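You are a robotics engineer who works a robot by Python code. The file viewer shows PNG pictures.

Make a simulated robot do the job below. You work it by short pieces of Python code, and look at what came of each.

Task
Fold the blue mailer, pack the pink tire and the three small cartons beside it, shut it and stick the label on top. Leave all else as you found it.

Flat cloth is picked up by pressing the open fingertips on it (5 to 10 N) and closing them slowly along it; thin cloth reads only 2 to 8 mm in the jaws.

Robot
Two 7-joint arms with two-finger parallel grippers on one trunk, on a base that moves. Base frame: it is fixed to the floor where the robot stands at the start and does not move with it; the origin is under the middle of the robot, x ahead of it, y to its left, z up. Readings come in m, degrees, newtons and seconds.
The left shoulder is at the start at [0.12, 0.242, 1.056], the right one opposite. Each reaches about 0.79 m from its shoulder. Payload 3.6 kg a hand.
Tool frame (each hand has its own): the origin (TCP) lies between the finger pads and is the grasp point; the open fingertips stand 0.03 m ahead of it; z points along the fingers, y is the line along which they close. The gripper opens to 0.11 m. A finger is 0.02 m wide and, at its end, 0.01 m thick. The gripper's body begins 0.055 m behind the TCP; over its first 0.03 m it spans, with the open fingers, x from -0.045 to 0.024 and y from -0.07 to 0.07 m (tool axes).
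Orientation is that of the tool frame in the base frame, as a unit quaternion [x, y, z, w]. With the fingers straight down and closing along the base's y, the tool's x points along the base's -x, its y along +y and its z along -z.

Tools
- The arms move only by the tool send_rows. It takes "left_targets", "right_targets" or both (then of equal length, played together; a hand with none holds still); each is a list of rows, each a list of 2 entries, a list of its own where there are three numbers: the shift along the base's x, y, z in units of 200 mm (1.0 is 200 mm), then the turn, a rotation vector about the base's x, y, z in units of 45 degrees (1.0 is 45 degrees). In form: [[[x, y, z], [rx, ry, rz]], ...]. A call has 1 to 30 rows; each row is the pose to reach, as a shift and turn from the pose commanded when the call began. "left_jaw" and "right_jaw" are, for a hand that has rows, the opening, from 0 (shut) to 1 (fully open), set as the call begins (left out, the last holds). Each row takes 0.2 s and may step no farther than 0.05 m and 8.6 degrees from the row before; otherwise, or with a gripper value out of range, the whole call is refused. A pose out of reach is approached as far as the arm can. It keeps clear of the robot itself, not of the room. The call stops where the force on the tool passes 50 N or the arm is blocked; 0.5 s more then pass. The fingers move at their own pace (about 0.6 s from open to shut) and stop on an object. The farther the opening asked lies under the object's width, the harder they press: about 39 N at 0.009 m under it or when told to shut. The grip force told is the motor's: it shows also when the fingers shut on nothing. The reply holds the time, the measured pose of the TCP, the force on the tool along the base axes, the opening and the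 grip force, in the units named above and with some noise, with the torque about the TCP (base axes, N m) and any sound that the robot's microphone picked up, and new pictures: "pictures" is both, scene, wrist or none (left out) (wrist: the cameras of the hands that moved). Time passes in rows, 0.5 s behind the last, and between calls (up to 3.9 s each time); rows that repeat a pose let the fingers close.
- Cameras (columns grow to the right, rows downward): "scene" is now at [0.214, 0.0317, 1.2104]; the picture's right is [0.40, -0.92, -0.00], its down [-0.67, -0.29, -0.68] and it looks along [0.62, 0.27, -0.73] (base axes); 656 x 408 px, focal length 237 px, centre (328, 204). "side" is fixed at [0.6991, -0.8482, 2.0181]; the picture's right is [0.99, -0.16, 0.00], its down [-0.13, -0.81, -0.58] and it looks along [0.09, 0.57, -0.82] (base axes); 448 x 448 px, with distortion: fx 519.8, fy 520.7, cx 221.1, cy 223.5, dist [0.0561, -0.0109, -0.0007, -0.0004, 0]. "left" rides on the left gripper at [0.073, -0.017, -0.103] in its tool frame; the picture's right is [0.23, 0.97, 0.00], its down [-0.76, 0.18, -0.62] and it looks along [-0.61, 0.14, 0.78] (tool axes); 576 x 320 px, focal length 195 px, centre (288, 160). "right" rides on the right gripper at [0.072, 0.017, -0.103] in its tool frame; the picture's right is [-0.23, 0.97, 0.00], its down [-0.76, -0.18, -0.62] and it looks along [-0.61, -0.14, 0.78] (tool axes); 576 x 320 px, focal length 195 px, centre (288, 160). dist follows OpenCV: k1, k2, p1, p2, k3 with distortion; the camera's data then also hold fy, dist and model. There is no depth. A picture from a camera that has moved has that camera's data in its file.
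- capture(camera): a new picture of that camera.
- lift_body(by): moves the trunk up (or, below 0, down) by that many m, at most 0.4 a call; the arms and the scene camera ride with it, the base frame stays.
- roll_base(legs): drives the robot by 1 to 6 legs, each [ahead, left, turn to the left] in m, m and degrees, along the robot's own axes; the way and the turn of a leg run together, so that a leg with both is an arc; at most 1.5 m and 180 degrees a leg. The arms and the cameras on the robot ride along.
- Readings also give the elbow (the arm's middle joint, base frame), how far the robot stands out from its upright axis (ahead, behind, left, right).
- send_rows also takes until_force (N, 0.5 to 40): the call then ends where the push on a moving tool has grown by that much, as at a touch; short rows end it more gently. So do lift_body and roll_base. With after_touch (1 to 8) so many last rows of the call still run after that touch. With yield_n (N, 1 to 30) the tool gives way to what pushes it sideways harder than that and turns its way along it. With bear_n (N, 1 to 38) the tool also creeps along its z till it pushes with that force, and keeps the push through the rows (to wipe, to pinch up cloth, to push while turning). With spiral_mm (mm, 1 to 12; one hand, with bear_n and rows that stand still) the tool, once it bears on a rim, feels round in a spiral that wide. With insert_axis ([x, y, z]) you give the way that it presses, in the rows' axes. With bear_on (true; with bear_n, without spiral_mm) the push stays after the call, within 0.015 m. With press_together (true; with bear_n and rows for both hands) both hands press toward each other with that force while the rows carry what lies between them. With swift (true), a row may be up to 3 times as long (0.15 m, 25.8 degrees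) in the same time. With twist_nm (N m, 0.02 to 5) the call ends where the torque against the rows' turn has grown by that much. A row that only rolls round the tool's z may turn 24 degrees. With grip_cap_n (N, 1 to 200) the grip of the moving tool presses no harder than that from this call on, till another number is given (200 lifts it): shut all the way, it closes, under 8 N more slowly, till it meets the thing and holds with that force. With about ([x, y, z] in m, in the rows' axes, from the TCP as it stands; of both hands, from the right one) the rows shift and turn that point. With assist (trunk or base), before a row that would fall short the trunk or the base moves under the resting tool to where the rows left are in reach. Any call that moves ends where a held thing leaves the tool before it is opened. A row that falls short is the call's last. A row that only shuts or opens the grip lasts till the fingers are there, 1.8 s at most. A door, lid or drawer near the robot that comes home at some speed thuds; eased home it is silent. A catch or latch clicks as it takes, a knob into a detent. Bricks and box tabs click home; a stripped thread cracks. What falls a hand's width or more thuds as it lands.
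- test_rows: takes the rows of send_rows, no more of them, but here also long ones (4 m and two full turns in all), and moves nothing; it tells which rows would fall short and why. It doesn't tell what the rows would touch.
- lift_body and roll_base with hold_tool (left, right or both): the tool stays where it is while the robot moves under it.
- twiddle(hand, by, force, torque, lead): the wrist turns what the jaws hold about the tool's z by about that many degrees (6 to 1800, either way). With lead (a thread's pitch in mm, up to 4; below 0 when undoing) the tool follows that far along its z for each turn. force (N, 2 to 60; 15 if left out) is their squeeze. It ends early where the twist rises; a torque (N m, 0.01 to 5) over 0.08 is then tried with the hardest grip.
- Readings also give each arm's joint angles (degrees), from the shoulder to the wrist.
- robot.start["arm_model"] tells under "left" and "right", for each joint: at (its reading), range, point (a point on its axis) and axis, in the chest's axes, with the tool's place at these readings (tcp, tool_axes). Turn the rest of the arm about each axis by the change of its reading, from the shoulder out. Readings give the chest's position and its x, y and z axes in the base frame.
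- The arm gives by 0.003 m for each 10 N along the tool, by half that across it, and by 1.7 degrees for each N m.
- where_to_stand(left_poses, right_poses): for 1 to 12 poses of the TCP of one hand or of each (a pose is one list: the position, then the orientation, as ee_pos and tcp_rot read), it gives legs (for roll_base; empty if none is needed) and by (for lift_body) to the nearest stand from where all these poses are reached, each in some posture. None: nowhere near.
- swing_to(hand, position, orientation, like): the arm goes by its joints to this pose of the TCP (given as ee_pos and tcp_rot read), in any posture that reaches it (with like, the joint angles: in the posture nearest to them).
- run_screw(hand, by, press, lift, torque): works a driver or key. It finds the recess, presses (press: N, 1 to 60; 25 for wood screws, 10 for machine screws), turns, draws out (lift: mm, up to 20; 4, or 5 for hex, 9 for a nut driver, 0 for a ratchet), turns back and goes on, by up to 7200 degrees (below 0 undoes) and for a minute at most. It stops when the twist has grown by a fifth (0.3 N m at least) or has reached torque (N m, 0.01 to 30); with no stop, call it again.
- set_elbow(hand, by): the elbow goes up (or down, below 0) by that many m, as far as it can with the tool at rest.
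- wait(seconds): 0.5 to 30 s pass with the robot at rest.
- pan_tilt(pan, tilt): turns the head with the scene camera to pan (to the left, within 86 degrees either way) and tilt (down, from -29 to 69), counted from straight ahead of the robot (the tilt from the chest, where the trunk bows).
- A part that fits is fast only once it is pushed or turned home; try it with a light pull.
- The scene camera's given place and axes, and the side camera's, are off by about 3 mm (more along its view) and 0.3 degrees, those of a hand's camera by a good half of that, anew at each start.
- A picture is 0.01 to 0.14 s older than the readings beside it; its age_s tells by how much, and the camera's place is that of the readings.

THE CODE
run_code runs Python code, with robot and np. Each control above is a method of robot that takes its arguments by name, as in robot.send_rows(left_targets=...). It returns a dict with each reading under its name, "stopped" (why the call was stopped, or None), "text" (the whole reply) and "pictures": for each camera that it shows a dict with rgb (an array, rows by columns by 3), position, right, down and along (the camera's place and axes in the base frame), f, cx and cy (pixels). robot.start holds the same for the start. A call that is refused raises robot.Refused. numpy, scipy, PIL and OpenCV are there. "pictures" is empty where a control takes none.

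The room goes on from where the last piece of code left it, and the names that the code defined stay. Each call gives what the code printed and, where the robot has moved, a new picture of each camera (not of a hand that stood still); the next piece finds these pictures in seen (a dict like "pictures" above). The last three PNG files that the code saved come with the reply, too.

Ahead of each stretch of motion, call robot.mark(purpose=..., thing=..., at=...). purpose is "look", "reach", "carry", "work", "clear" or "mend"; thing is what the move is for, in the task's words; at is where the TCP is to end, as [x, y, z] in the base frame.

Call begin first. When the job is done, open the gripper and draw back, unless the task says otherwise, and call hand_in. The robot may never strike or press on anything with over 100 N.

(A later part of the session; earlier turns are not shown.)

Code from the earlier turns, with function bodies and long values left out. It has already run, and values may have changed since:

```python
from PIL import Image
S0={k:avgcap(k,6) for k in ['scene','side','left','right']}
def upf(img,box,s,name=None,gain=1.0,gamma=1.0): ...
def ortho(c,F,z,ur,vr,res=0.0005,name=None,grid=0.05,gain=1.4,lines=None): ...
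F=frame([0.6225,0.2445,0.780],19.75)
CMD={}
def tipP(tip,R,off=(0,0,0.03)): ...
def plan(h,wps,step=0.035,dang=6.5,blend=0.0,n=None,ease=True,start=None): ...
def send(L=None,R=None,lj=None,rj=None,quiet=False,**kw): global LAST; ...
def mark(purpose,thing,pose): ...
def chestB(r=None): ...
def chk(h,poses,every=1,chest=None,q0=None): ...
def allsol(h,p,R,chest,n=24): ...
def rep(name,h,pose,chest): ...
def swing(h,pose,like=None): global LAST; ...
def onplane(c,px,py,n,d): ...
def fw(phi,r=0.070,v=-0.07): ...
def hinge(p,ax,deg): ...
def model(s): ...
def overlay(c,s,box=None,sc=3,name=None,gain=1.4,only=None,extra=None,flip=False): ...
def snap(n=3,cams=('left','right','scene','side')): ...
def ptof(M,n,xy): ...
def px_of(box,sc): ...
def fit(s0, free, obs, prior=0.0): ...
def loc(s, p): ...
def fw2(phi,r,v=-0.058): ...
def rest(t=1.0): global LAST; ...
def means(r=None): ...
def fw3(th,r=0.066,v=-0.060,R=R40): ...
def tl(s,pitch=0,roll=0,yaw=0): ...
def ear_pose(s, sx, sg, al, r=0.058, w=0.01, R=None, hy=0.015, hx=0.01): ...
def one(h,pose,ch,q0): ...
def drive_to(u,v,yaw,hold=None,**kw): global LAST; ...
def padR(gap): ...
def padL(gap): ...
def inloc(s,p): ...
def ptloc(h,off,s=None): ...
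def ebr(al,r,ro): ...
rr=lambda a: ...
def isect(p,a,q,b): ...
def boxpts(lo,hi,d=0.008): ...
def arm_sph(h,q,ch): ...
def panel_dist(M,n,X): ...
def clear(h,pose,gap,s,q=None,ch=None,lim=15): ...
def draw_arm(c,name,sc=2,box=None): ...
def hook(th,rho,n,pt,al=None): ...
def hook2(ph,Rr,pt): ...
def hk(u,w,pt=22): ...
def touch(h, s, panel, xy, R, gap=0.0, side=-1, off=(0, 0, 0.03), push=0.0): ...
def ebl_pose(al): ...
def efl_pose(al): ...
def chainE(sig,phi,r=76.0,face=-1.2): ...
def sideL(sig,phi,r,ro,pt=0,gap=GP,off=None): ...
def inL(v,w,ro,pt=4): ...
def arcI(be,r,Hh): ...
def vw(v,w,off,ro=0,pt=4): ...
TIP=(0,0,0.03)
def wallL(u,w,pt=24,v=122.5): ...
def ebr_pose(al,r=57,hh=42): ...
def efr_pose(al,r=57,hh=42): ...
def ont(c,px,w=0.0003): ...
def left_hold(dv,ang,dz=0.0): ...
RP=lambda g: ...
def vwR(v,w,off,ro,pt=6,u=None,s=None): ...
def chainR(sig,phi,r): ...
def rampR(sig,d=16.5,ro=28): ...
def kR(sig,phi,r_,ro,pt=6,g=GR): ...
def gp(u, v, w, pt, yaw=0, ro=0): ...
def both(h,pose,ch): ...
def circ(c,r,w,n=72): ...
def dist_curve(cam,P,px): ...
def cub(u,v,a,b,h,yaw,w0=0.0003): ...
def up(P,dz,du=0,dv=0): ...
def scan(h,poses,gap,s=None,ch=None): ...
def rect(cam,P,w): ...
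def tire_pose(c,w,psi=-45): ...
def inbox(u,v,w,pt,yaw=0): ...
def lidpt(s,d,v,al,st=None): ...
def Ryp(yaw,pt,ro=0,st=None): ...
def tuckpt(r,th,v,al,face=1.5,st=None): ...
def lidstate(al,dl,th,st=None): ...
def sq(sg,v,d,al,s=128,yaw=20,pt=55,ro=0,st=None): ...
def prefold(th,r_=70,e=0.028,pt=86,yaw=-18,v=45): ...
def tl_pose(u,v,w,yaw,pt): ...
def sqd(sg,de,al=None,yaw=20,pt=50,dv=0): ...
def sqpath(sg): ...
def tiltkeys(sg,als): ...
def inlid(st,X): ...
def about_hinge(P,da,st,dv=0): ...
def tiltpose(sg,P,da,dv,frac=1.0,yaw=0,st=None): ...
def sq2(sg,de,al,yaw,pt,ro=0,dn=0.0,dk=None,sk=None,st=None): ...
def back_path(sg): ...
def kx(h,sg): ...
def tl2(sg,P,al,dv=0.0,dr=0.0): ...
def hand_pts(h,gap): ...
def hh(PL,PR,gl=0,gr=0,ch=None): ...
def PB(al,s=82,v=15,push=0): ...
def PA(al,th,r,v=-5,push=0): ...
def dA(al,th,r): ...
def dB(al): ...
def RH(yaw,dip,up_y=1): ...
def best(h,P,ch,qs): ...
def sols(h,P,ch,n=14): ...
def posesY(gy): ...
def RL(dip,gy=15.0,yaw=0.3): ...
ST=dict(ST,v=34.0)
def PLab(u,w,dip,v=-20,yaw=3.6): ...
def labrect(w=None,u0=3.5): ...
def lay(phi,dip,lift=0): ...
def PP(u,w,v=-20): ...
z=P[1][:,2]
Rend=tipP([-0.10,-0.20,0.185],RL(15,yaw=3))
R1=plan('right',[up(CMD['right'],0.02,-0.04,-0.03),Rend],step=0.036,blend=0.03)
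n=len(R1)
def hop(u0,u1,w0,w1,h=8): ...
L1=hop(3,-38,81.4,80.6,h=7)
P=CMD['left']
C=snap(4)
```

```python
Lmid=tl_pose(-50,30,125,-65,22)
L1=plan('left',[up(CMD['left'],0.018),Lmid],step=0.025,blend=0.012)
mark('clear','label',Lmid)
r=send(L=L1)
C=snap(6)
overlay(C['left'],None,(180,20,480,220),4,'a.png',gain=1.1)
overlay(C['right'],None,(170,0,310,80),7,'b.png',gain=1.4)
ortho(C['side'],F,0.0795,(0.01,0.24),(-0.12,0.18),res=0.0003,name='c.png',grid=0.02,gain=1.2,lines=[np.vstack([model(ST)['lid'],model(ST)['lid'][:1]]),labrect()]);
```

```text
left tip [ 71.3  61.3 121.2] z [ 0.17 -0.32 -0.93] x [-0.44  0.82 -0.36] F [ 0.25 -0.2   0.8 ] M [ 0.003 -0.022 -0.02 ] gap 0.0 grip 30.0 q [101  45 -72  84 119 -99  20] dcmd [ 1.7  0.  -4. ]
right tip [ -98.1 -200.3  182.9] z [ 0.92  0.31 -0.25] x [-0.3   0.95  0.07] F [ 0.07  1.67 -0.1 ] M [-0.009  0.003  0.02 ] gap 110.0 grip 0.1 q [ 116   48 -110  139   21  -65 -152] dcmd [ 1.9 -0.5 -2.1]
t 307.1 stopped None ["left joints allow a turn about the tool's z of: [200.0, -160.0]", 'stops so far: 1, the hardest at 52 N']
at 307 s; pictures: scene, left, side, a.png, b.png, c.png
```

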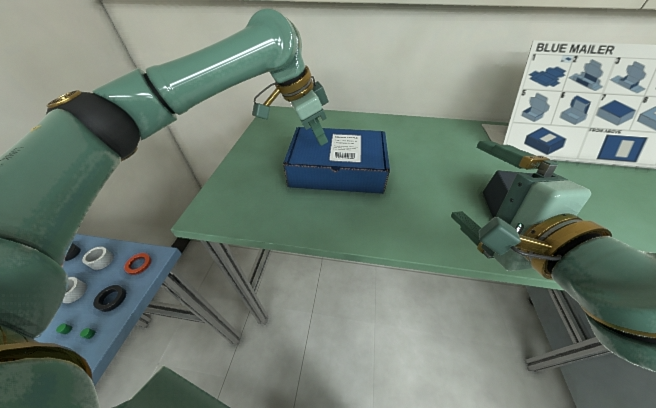

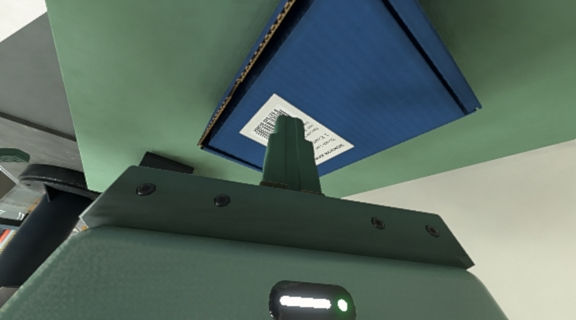

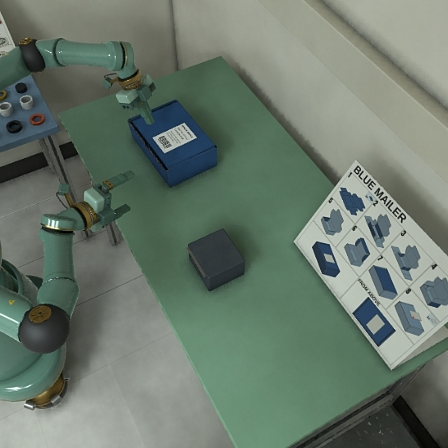

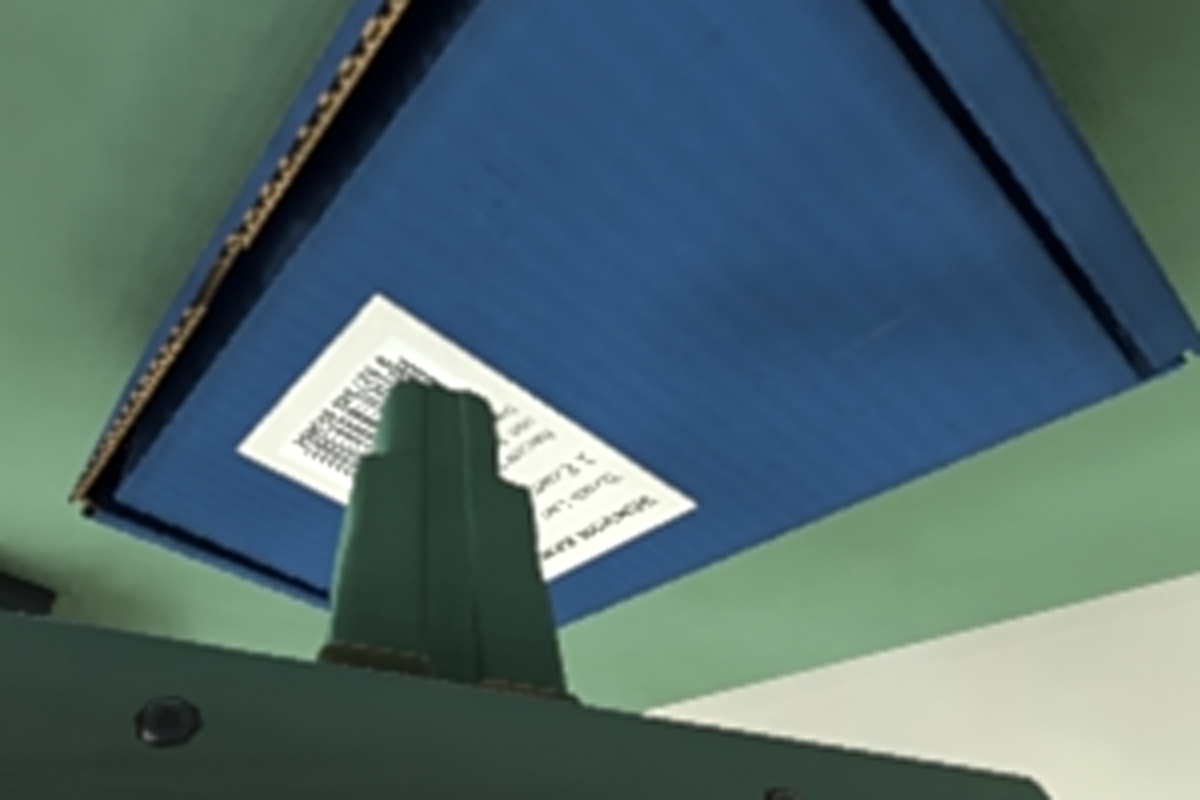

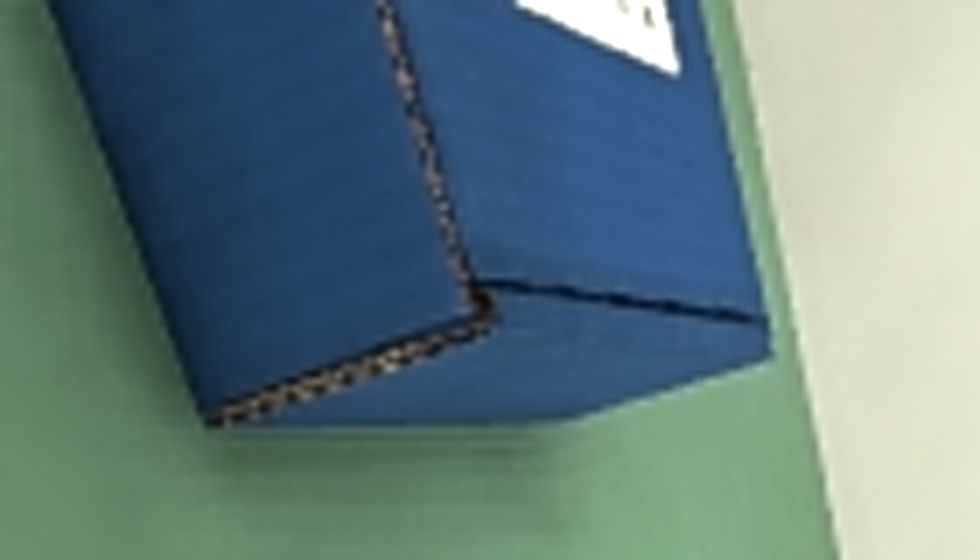

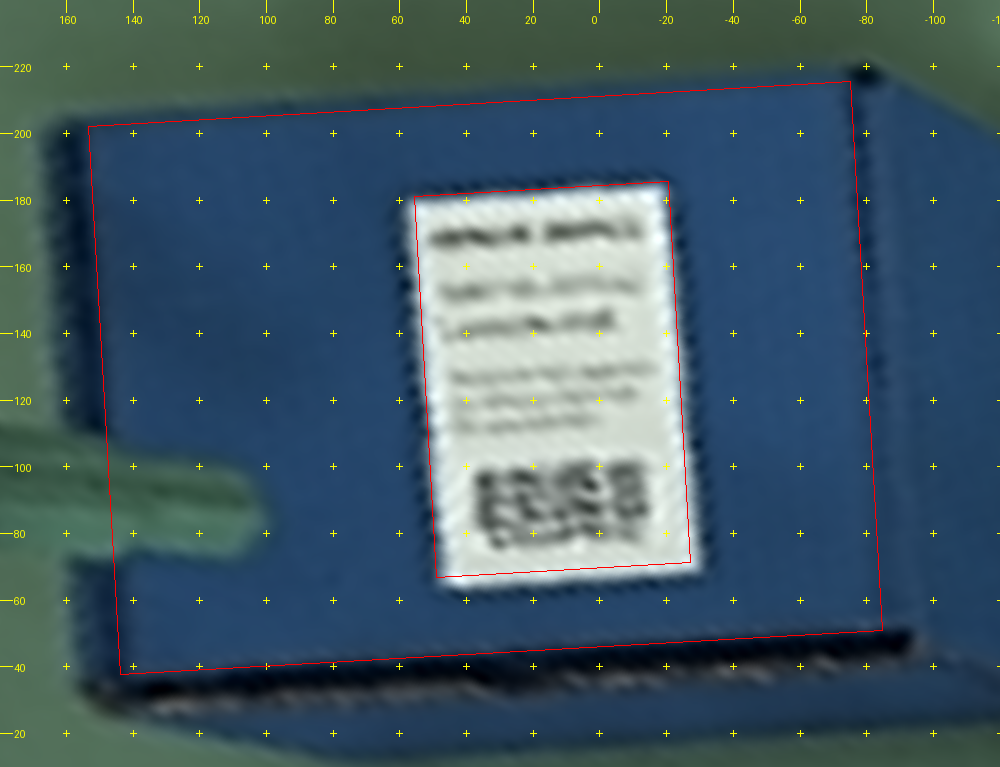

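```python
Lend=tl_pose(-170,160,200,-55,28)
L1=plan('left',[Lend],step=0.04); scan('left',L1,0.11)
mark('clear','mailer',Lend)
r=send(L=L1,lj=0.11)
C=snap(6)
a=np.hstack([upf(S0['side']['rgb'],(0,0,448,448),1.5,None,1.1),upf(C['side']['rgb'],(0,0,448,448),1.5,None,1.1)]); Image.fromarray(a).save('a.png')
overlay(C['scene'],None,(265,105,415,210),7,'b.png',gain=1.15)
overlay(C['left'],None,(150,0,480,200),3,'c.png',gain=1.15);
```

```text
left 6 [-58 184 200] j4:23 0.0 {}
left tip [-58.1 184.6 196.6] z [ 0.28 -0.36 -0.89] x [-0.55  0.7  -0.46] F [-0.35 -0.09 -0.2 ] M [-0.016 -0.015 -0.04 ] gap 109.7 grip 0.1 q [105  80 -66 120 130 -99  35] dcmd [-0.3  0.7 -3.6]
right tip [ -98.2 -200.4  182.8] z [ 0.92  0.31 -0.25] x [-0.3   0.95  0.07] F [ 0.09 -0.35  0.3 ] M [ 0.005 -0.044  0.02 ] gap 110.0 grip 0.1 q [ 116   48 -110  139   21  -65 -152] dcmd [ 1.9 -0.6 -2.2]
t 308.9 stopped None ["left joints allow a turn about the tool's z of: [210.0, -140.0]", 'stops so far: 1, the hardest at 52 N']
at 309 s; pictures: scene, left, side, a.png, b.png, c.png
```

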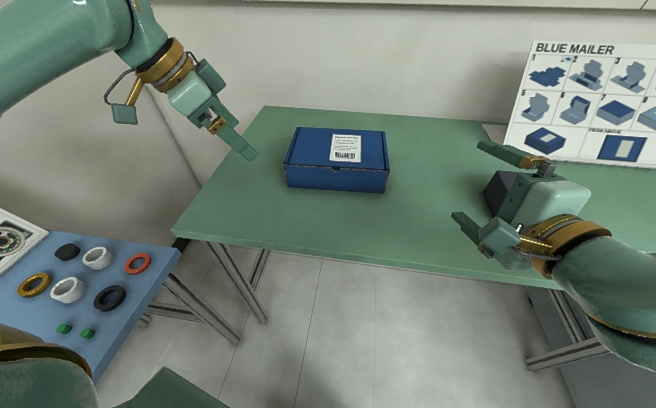

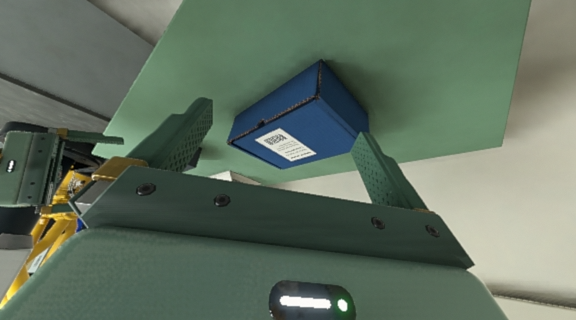

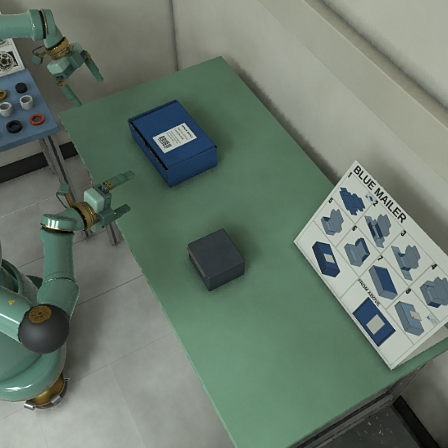

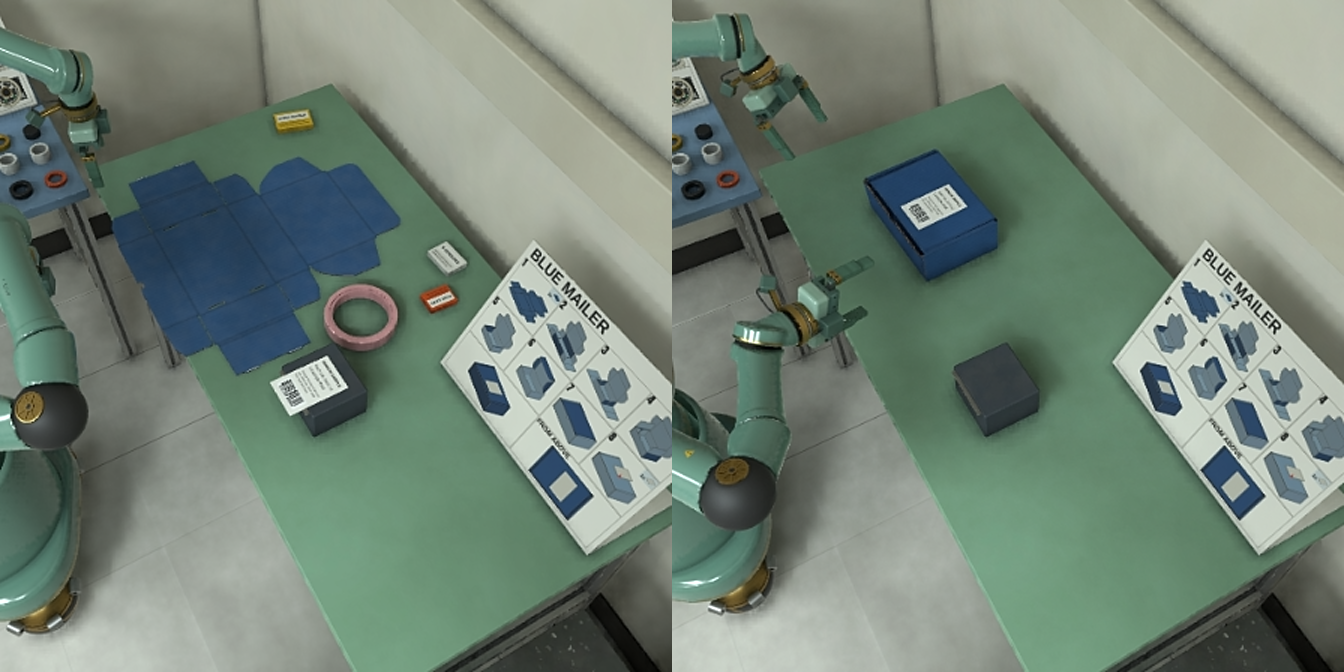

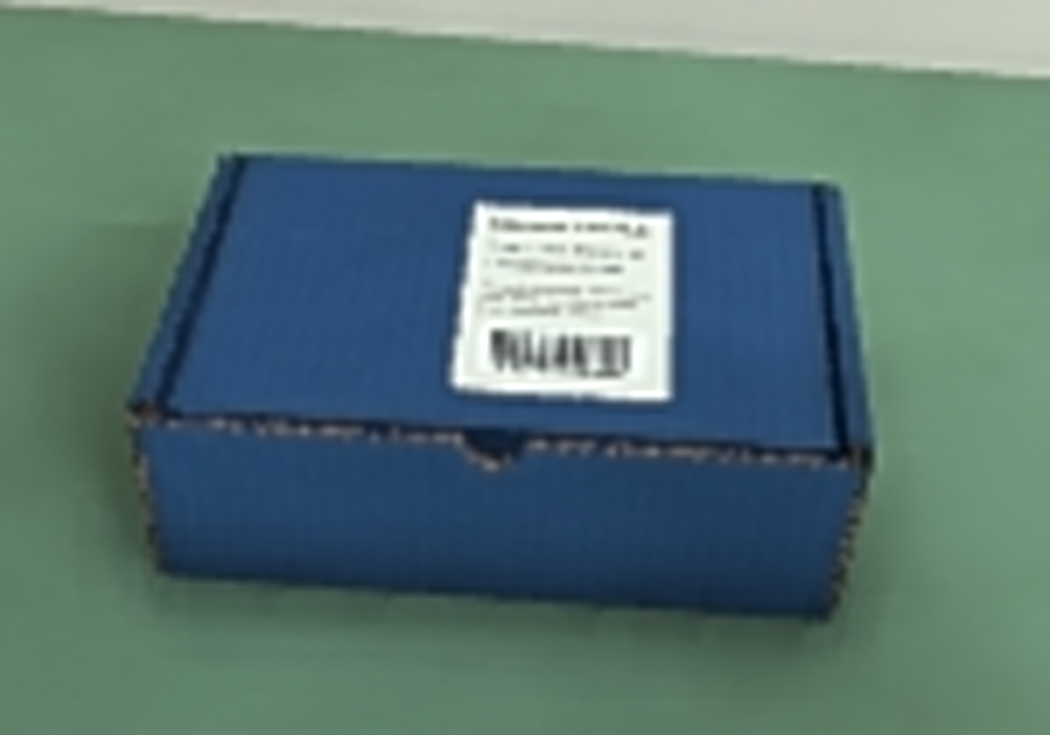

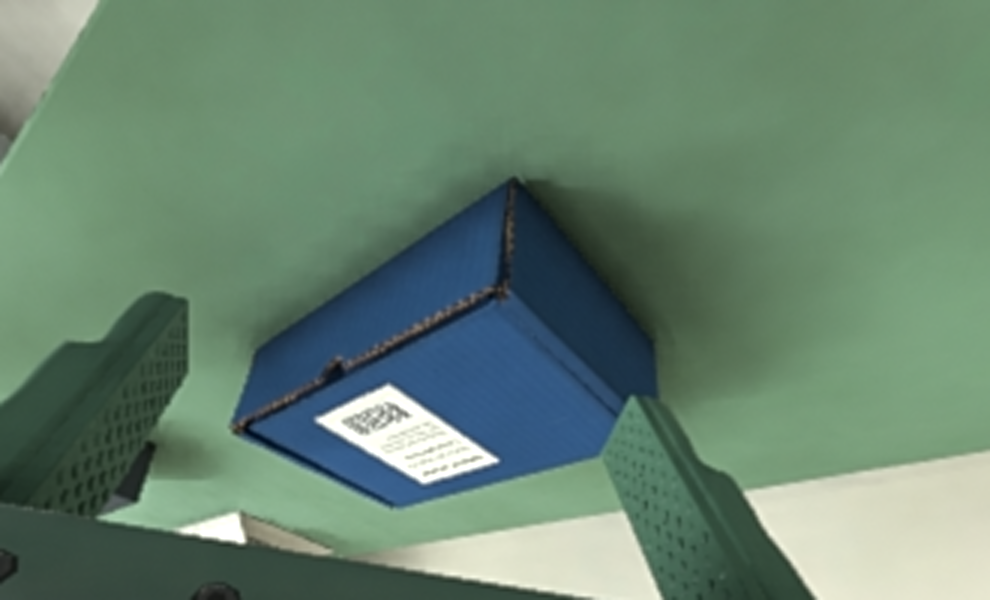

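Request:
hand_in()

```text
Handed in.
```

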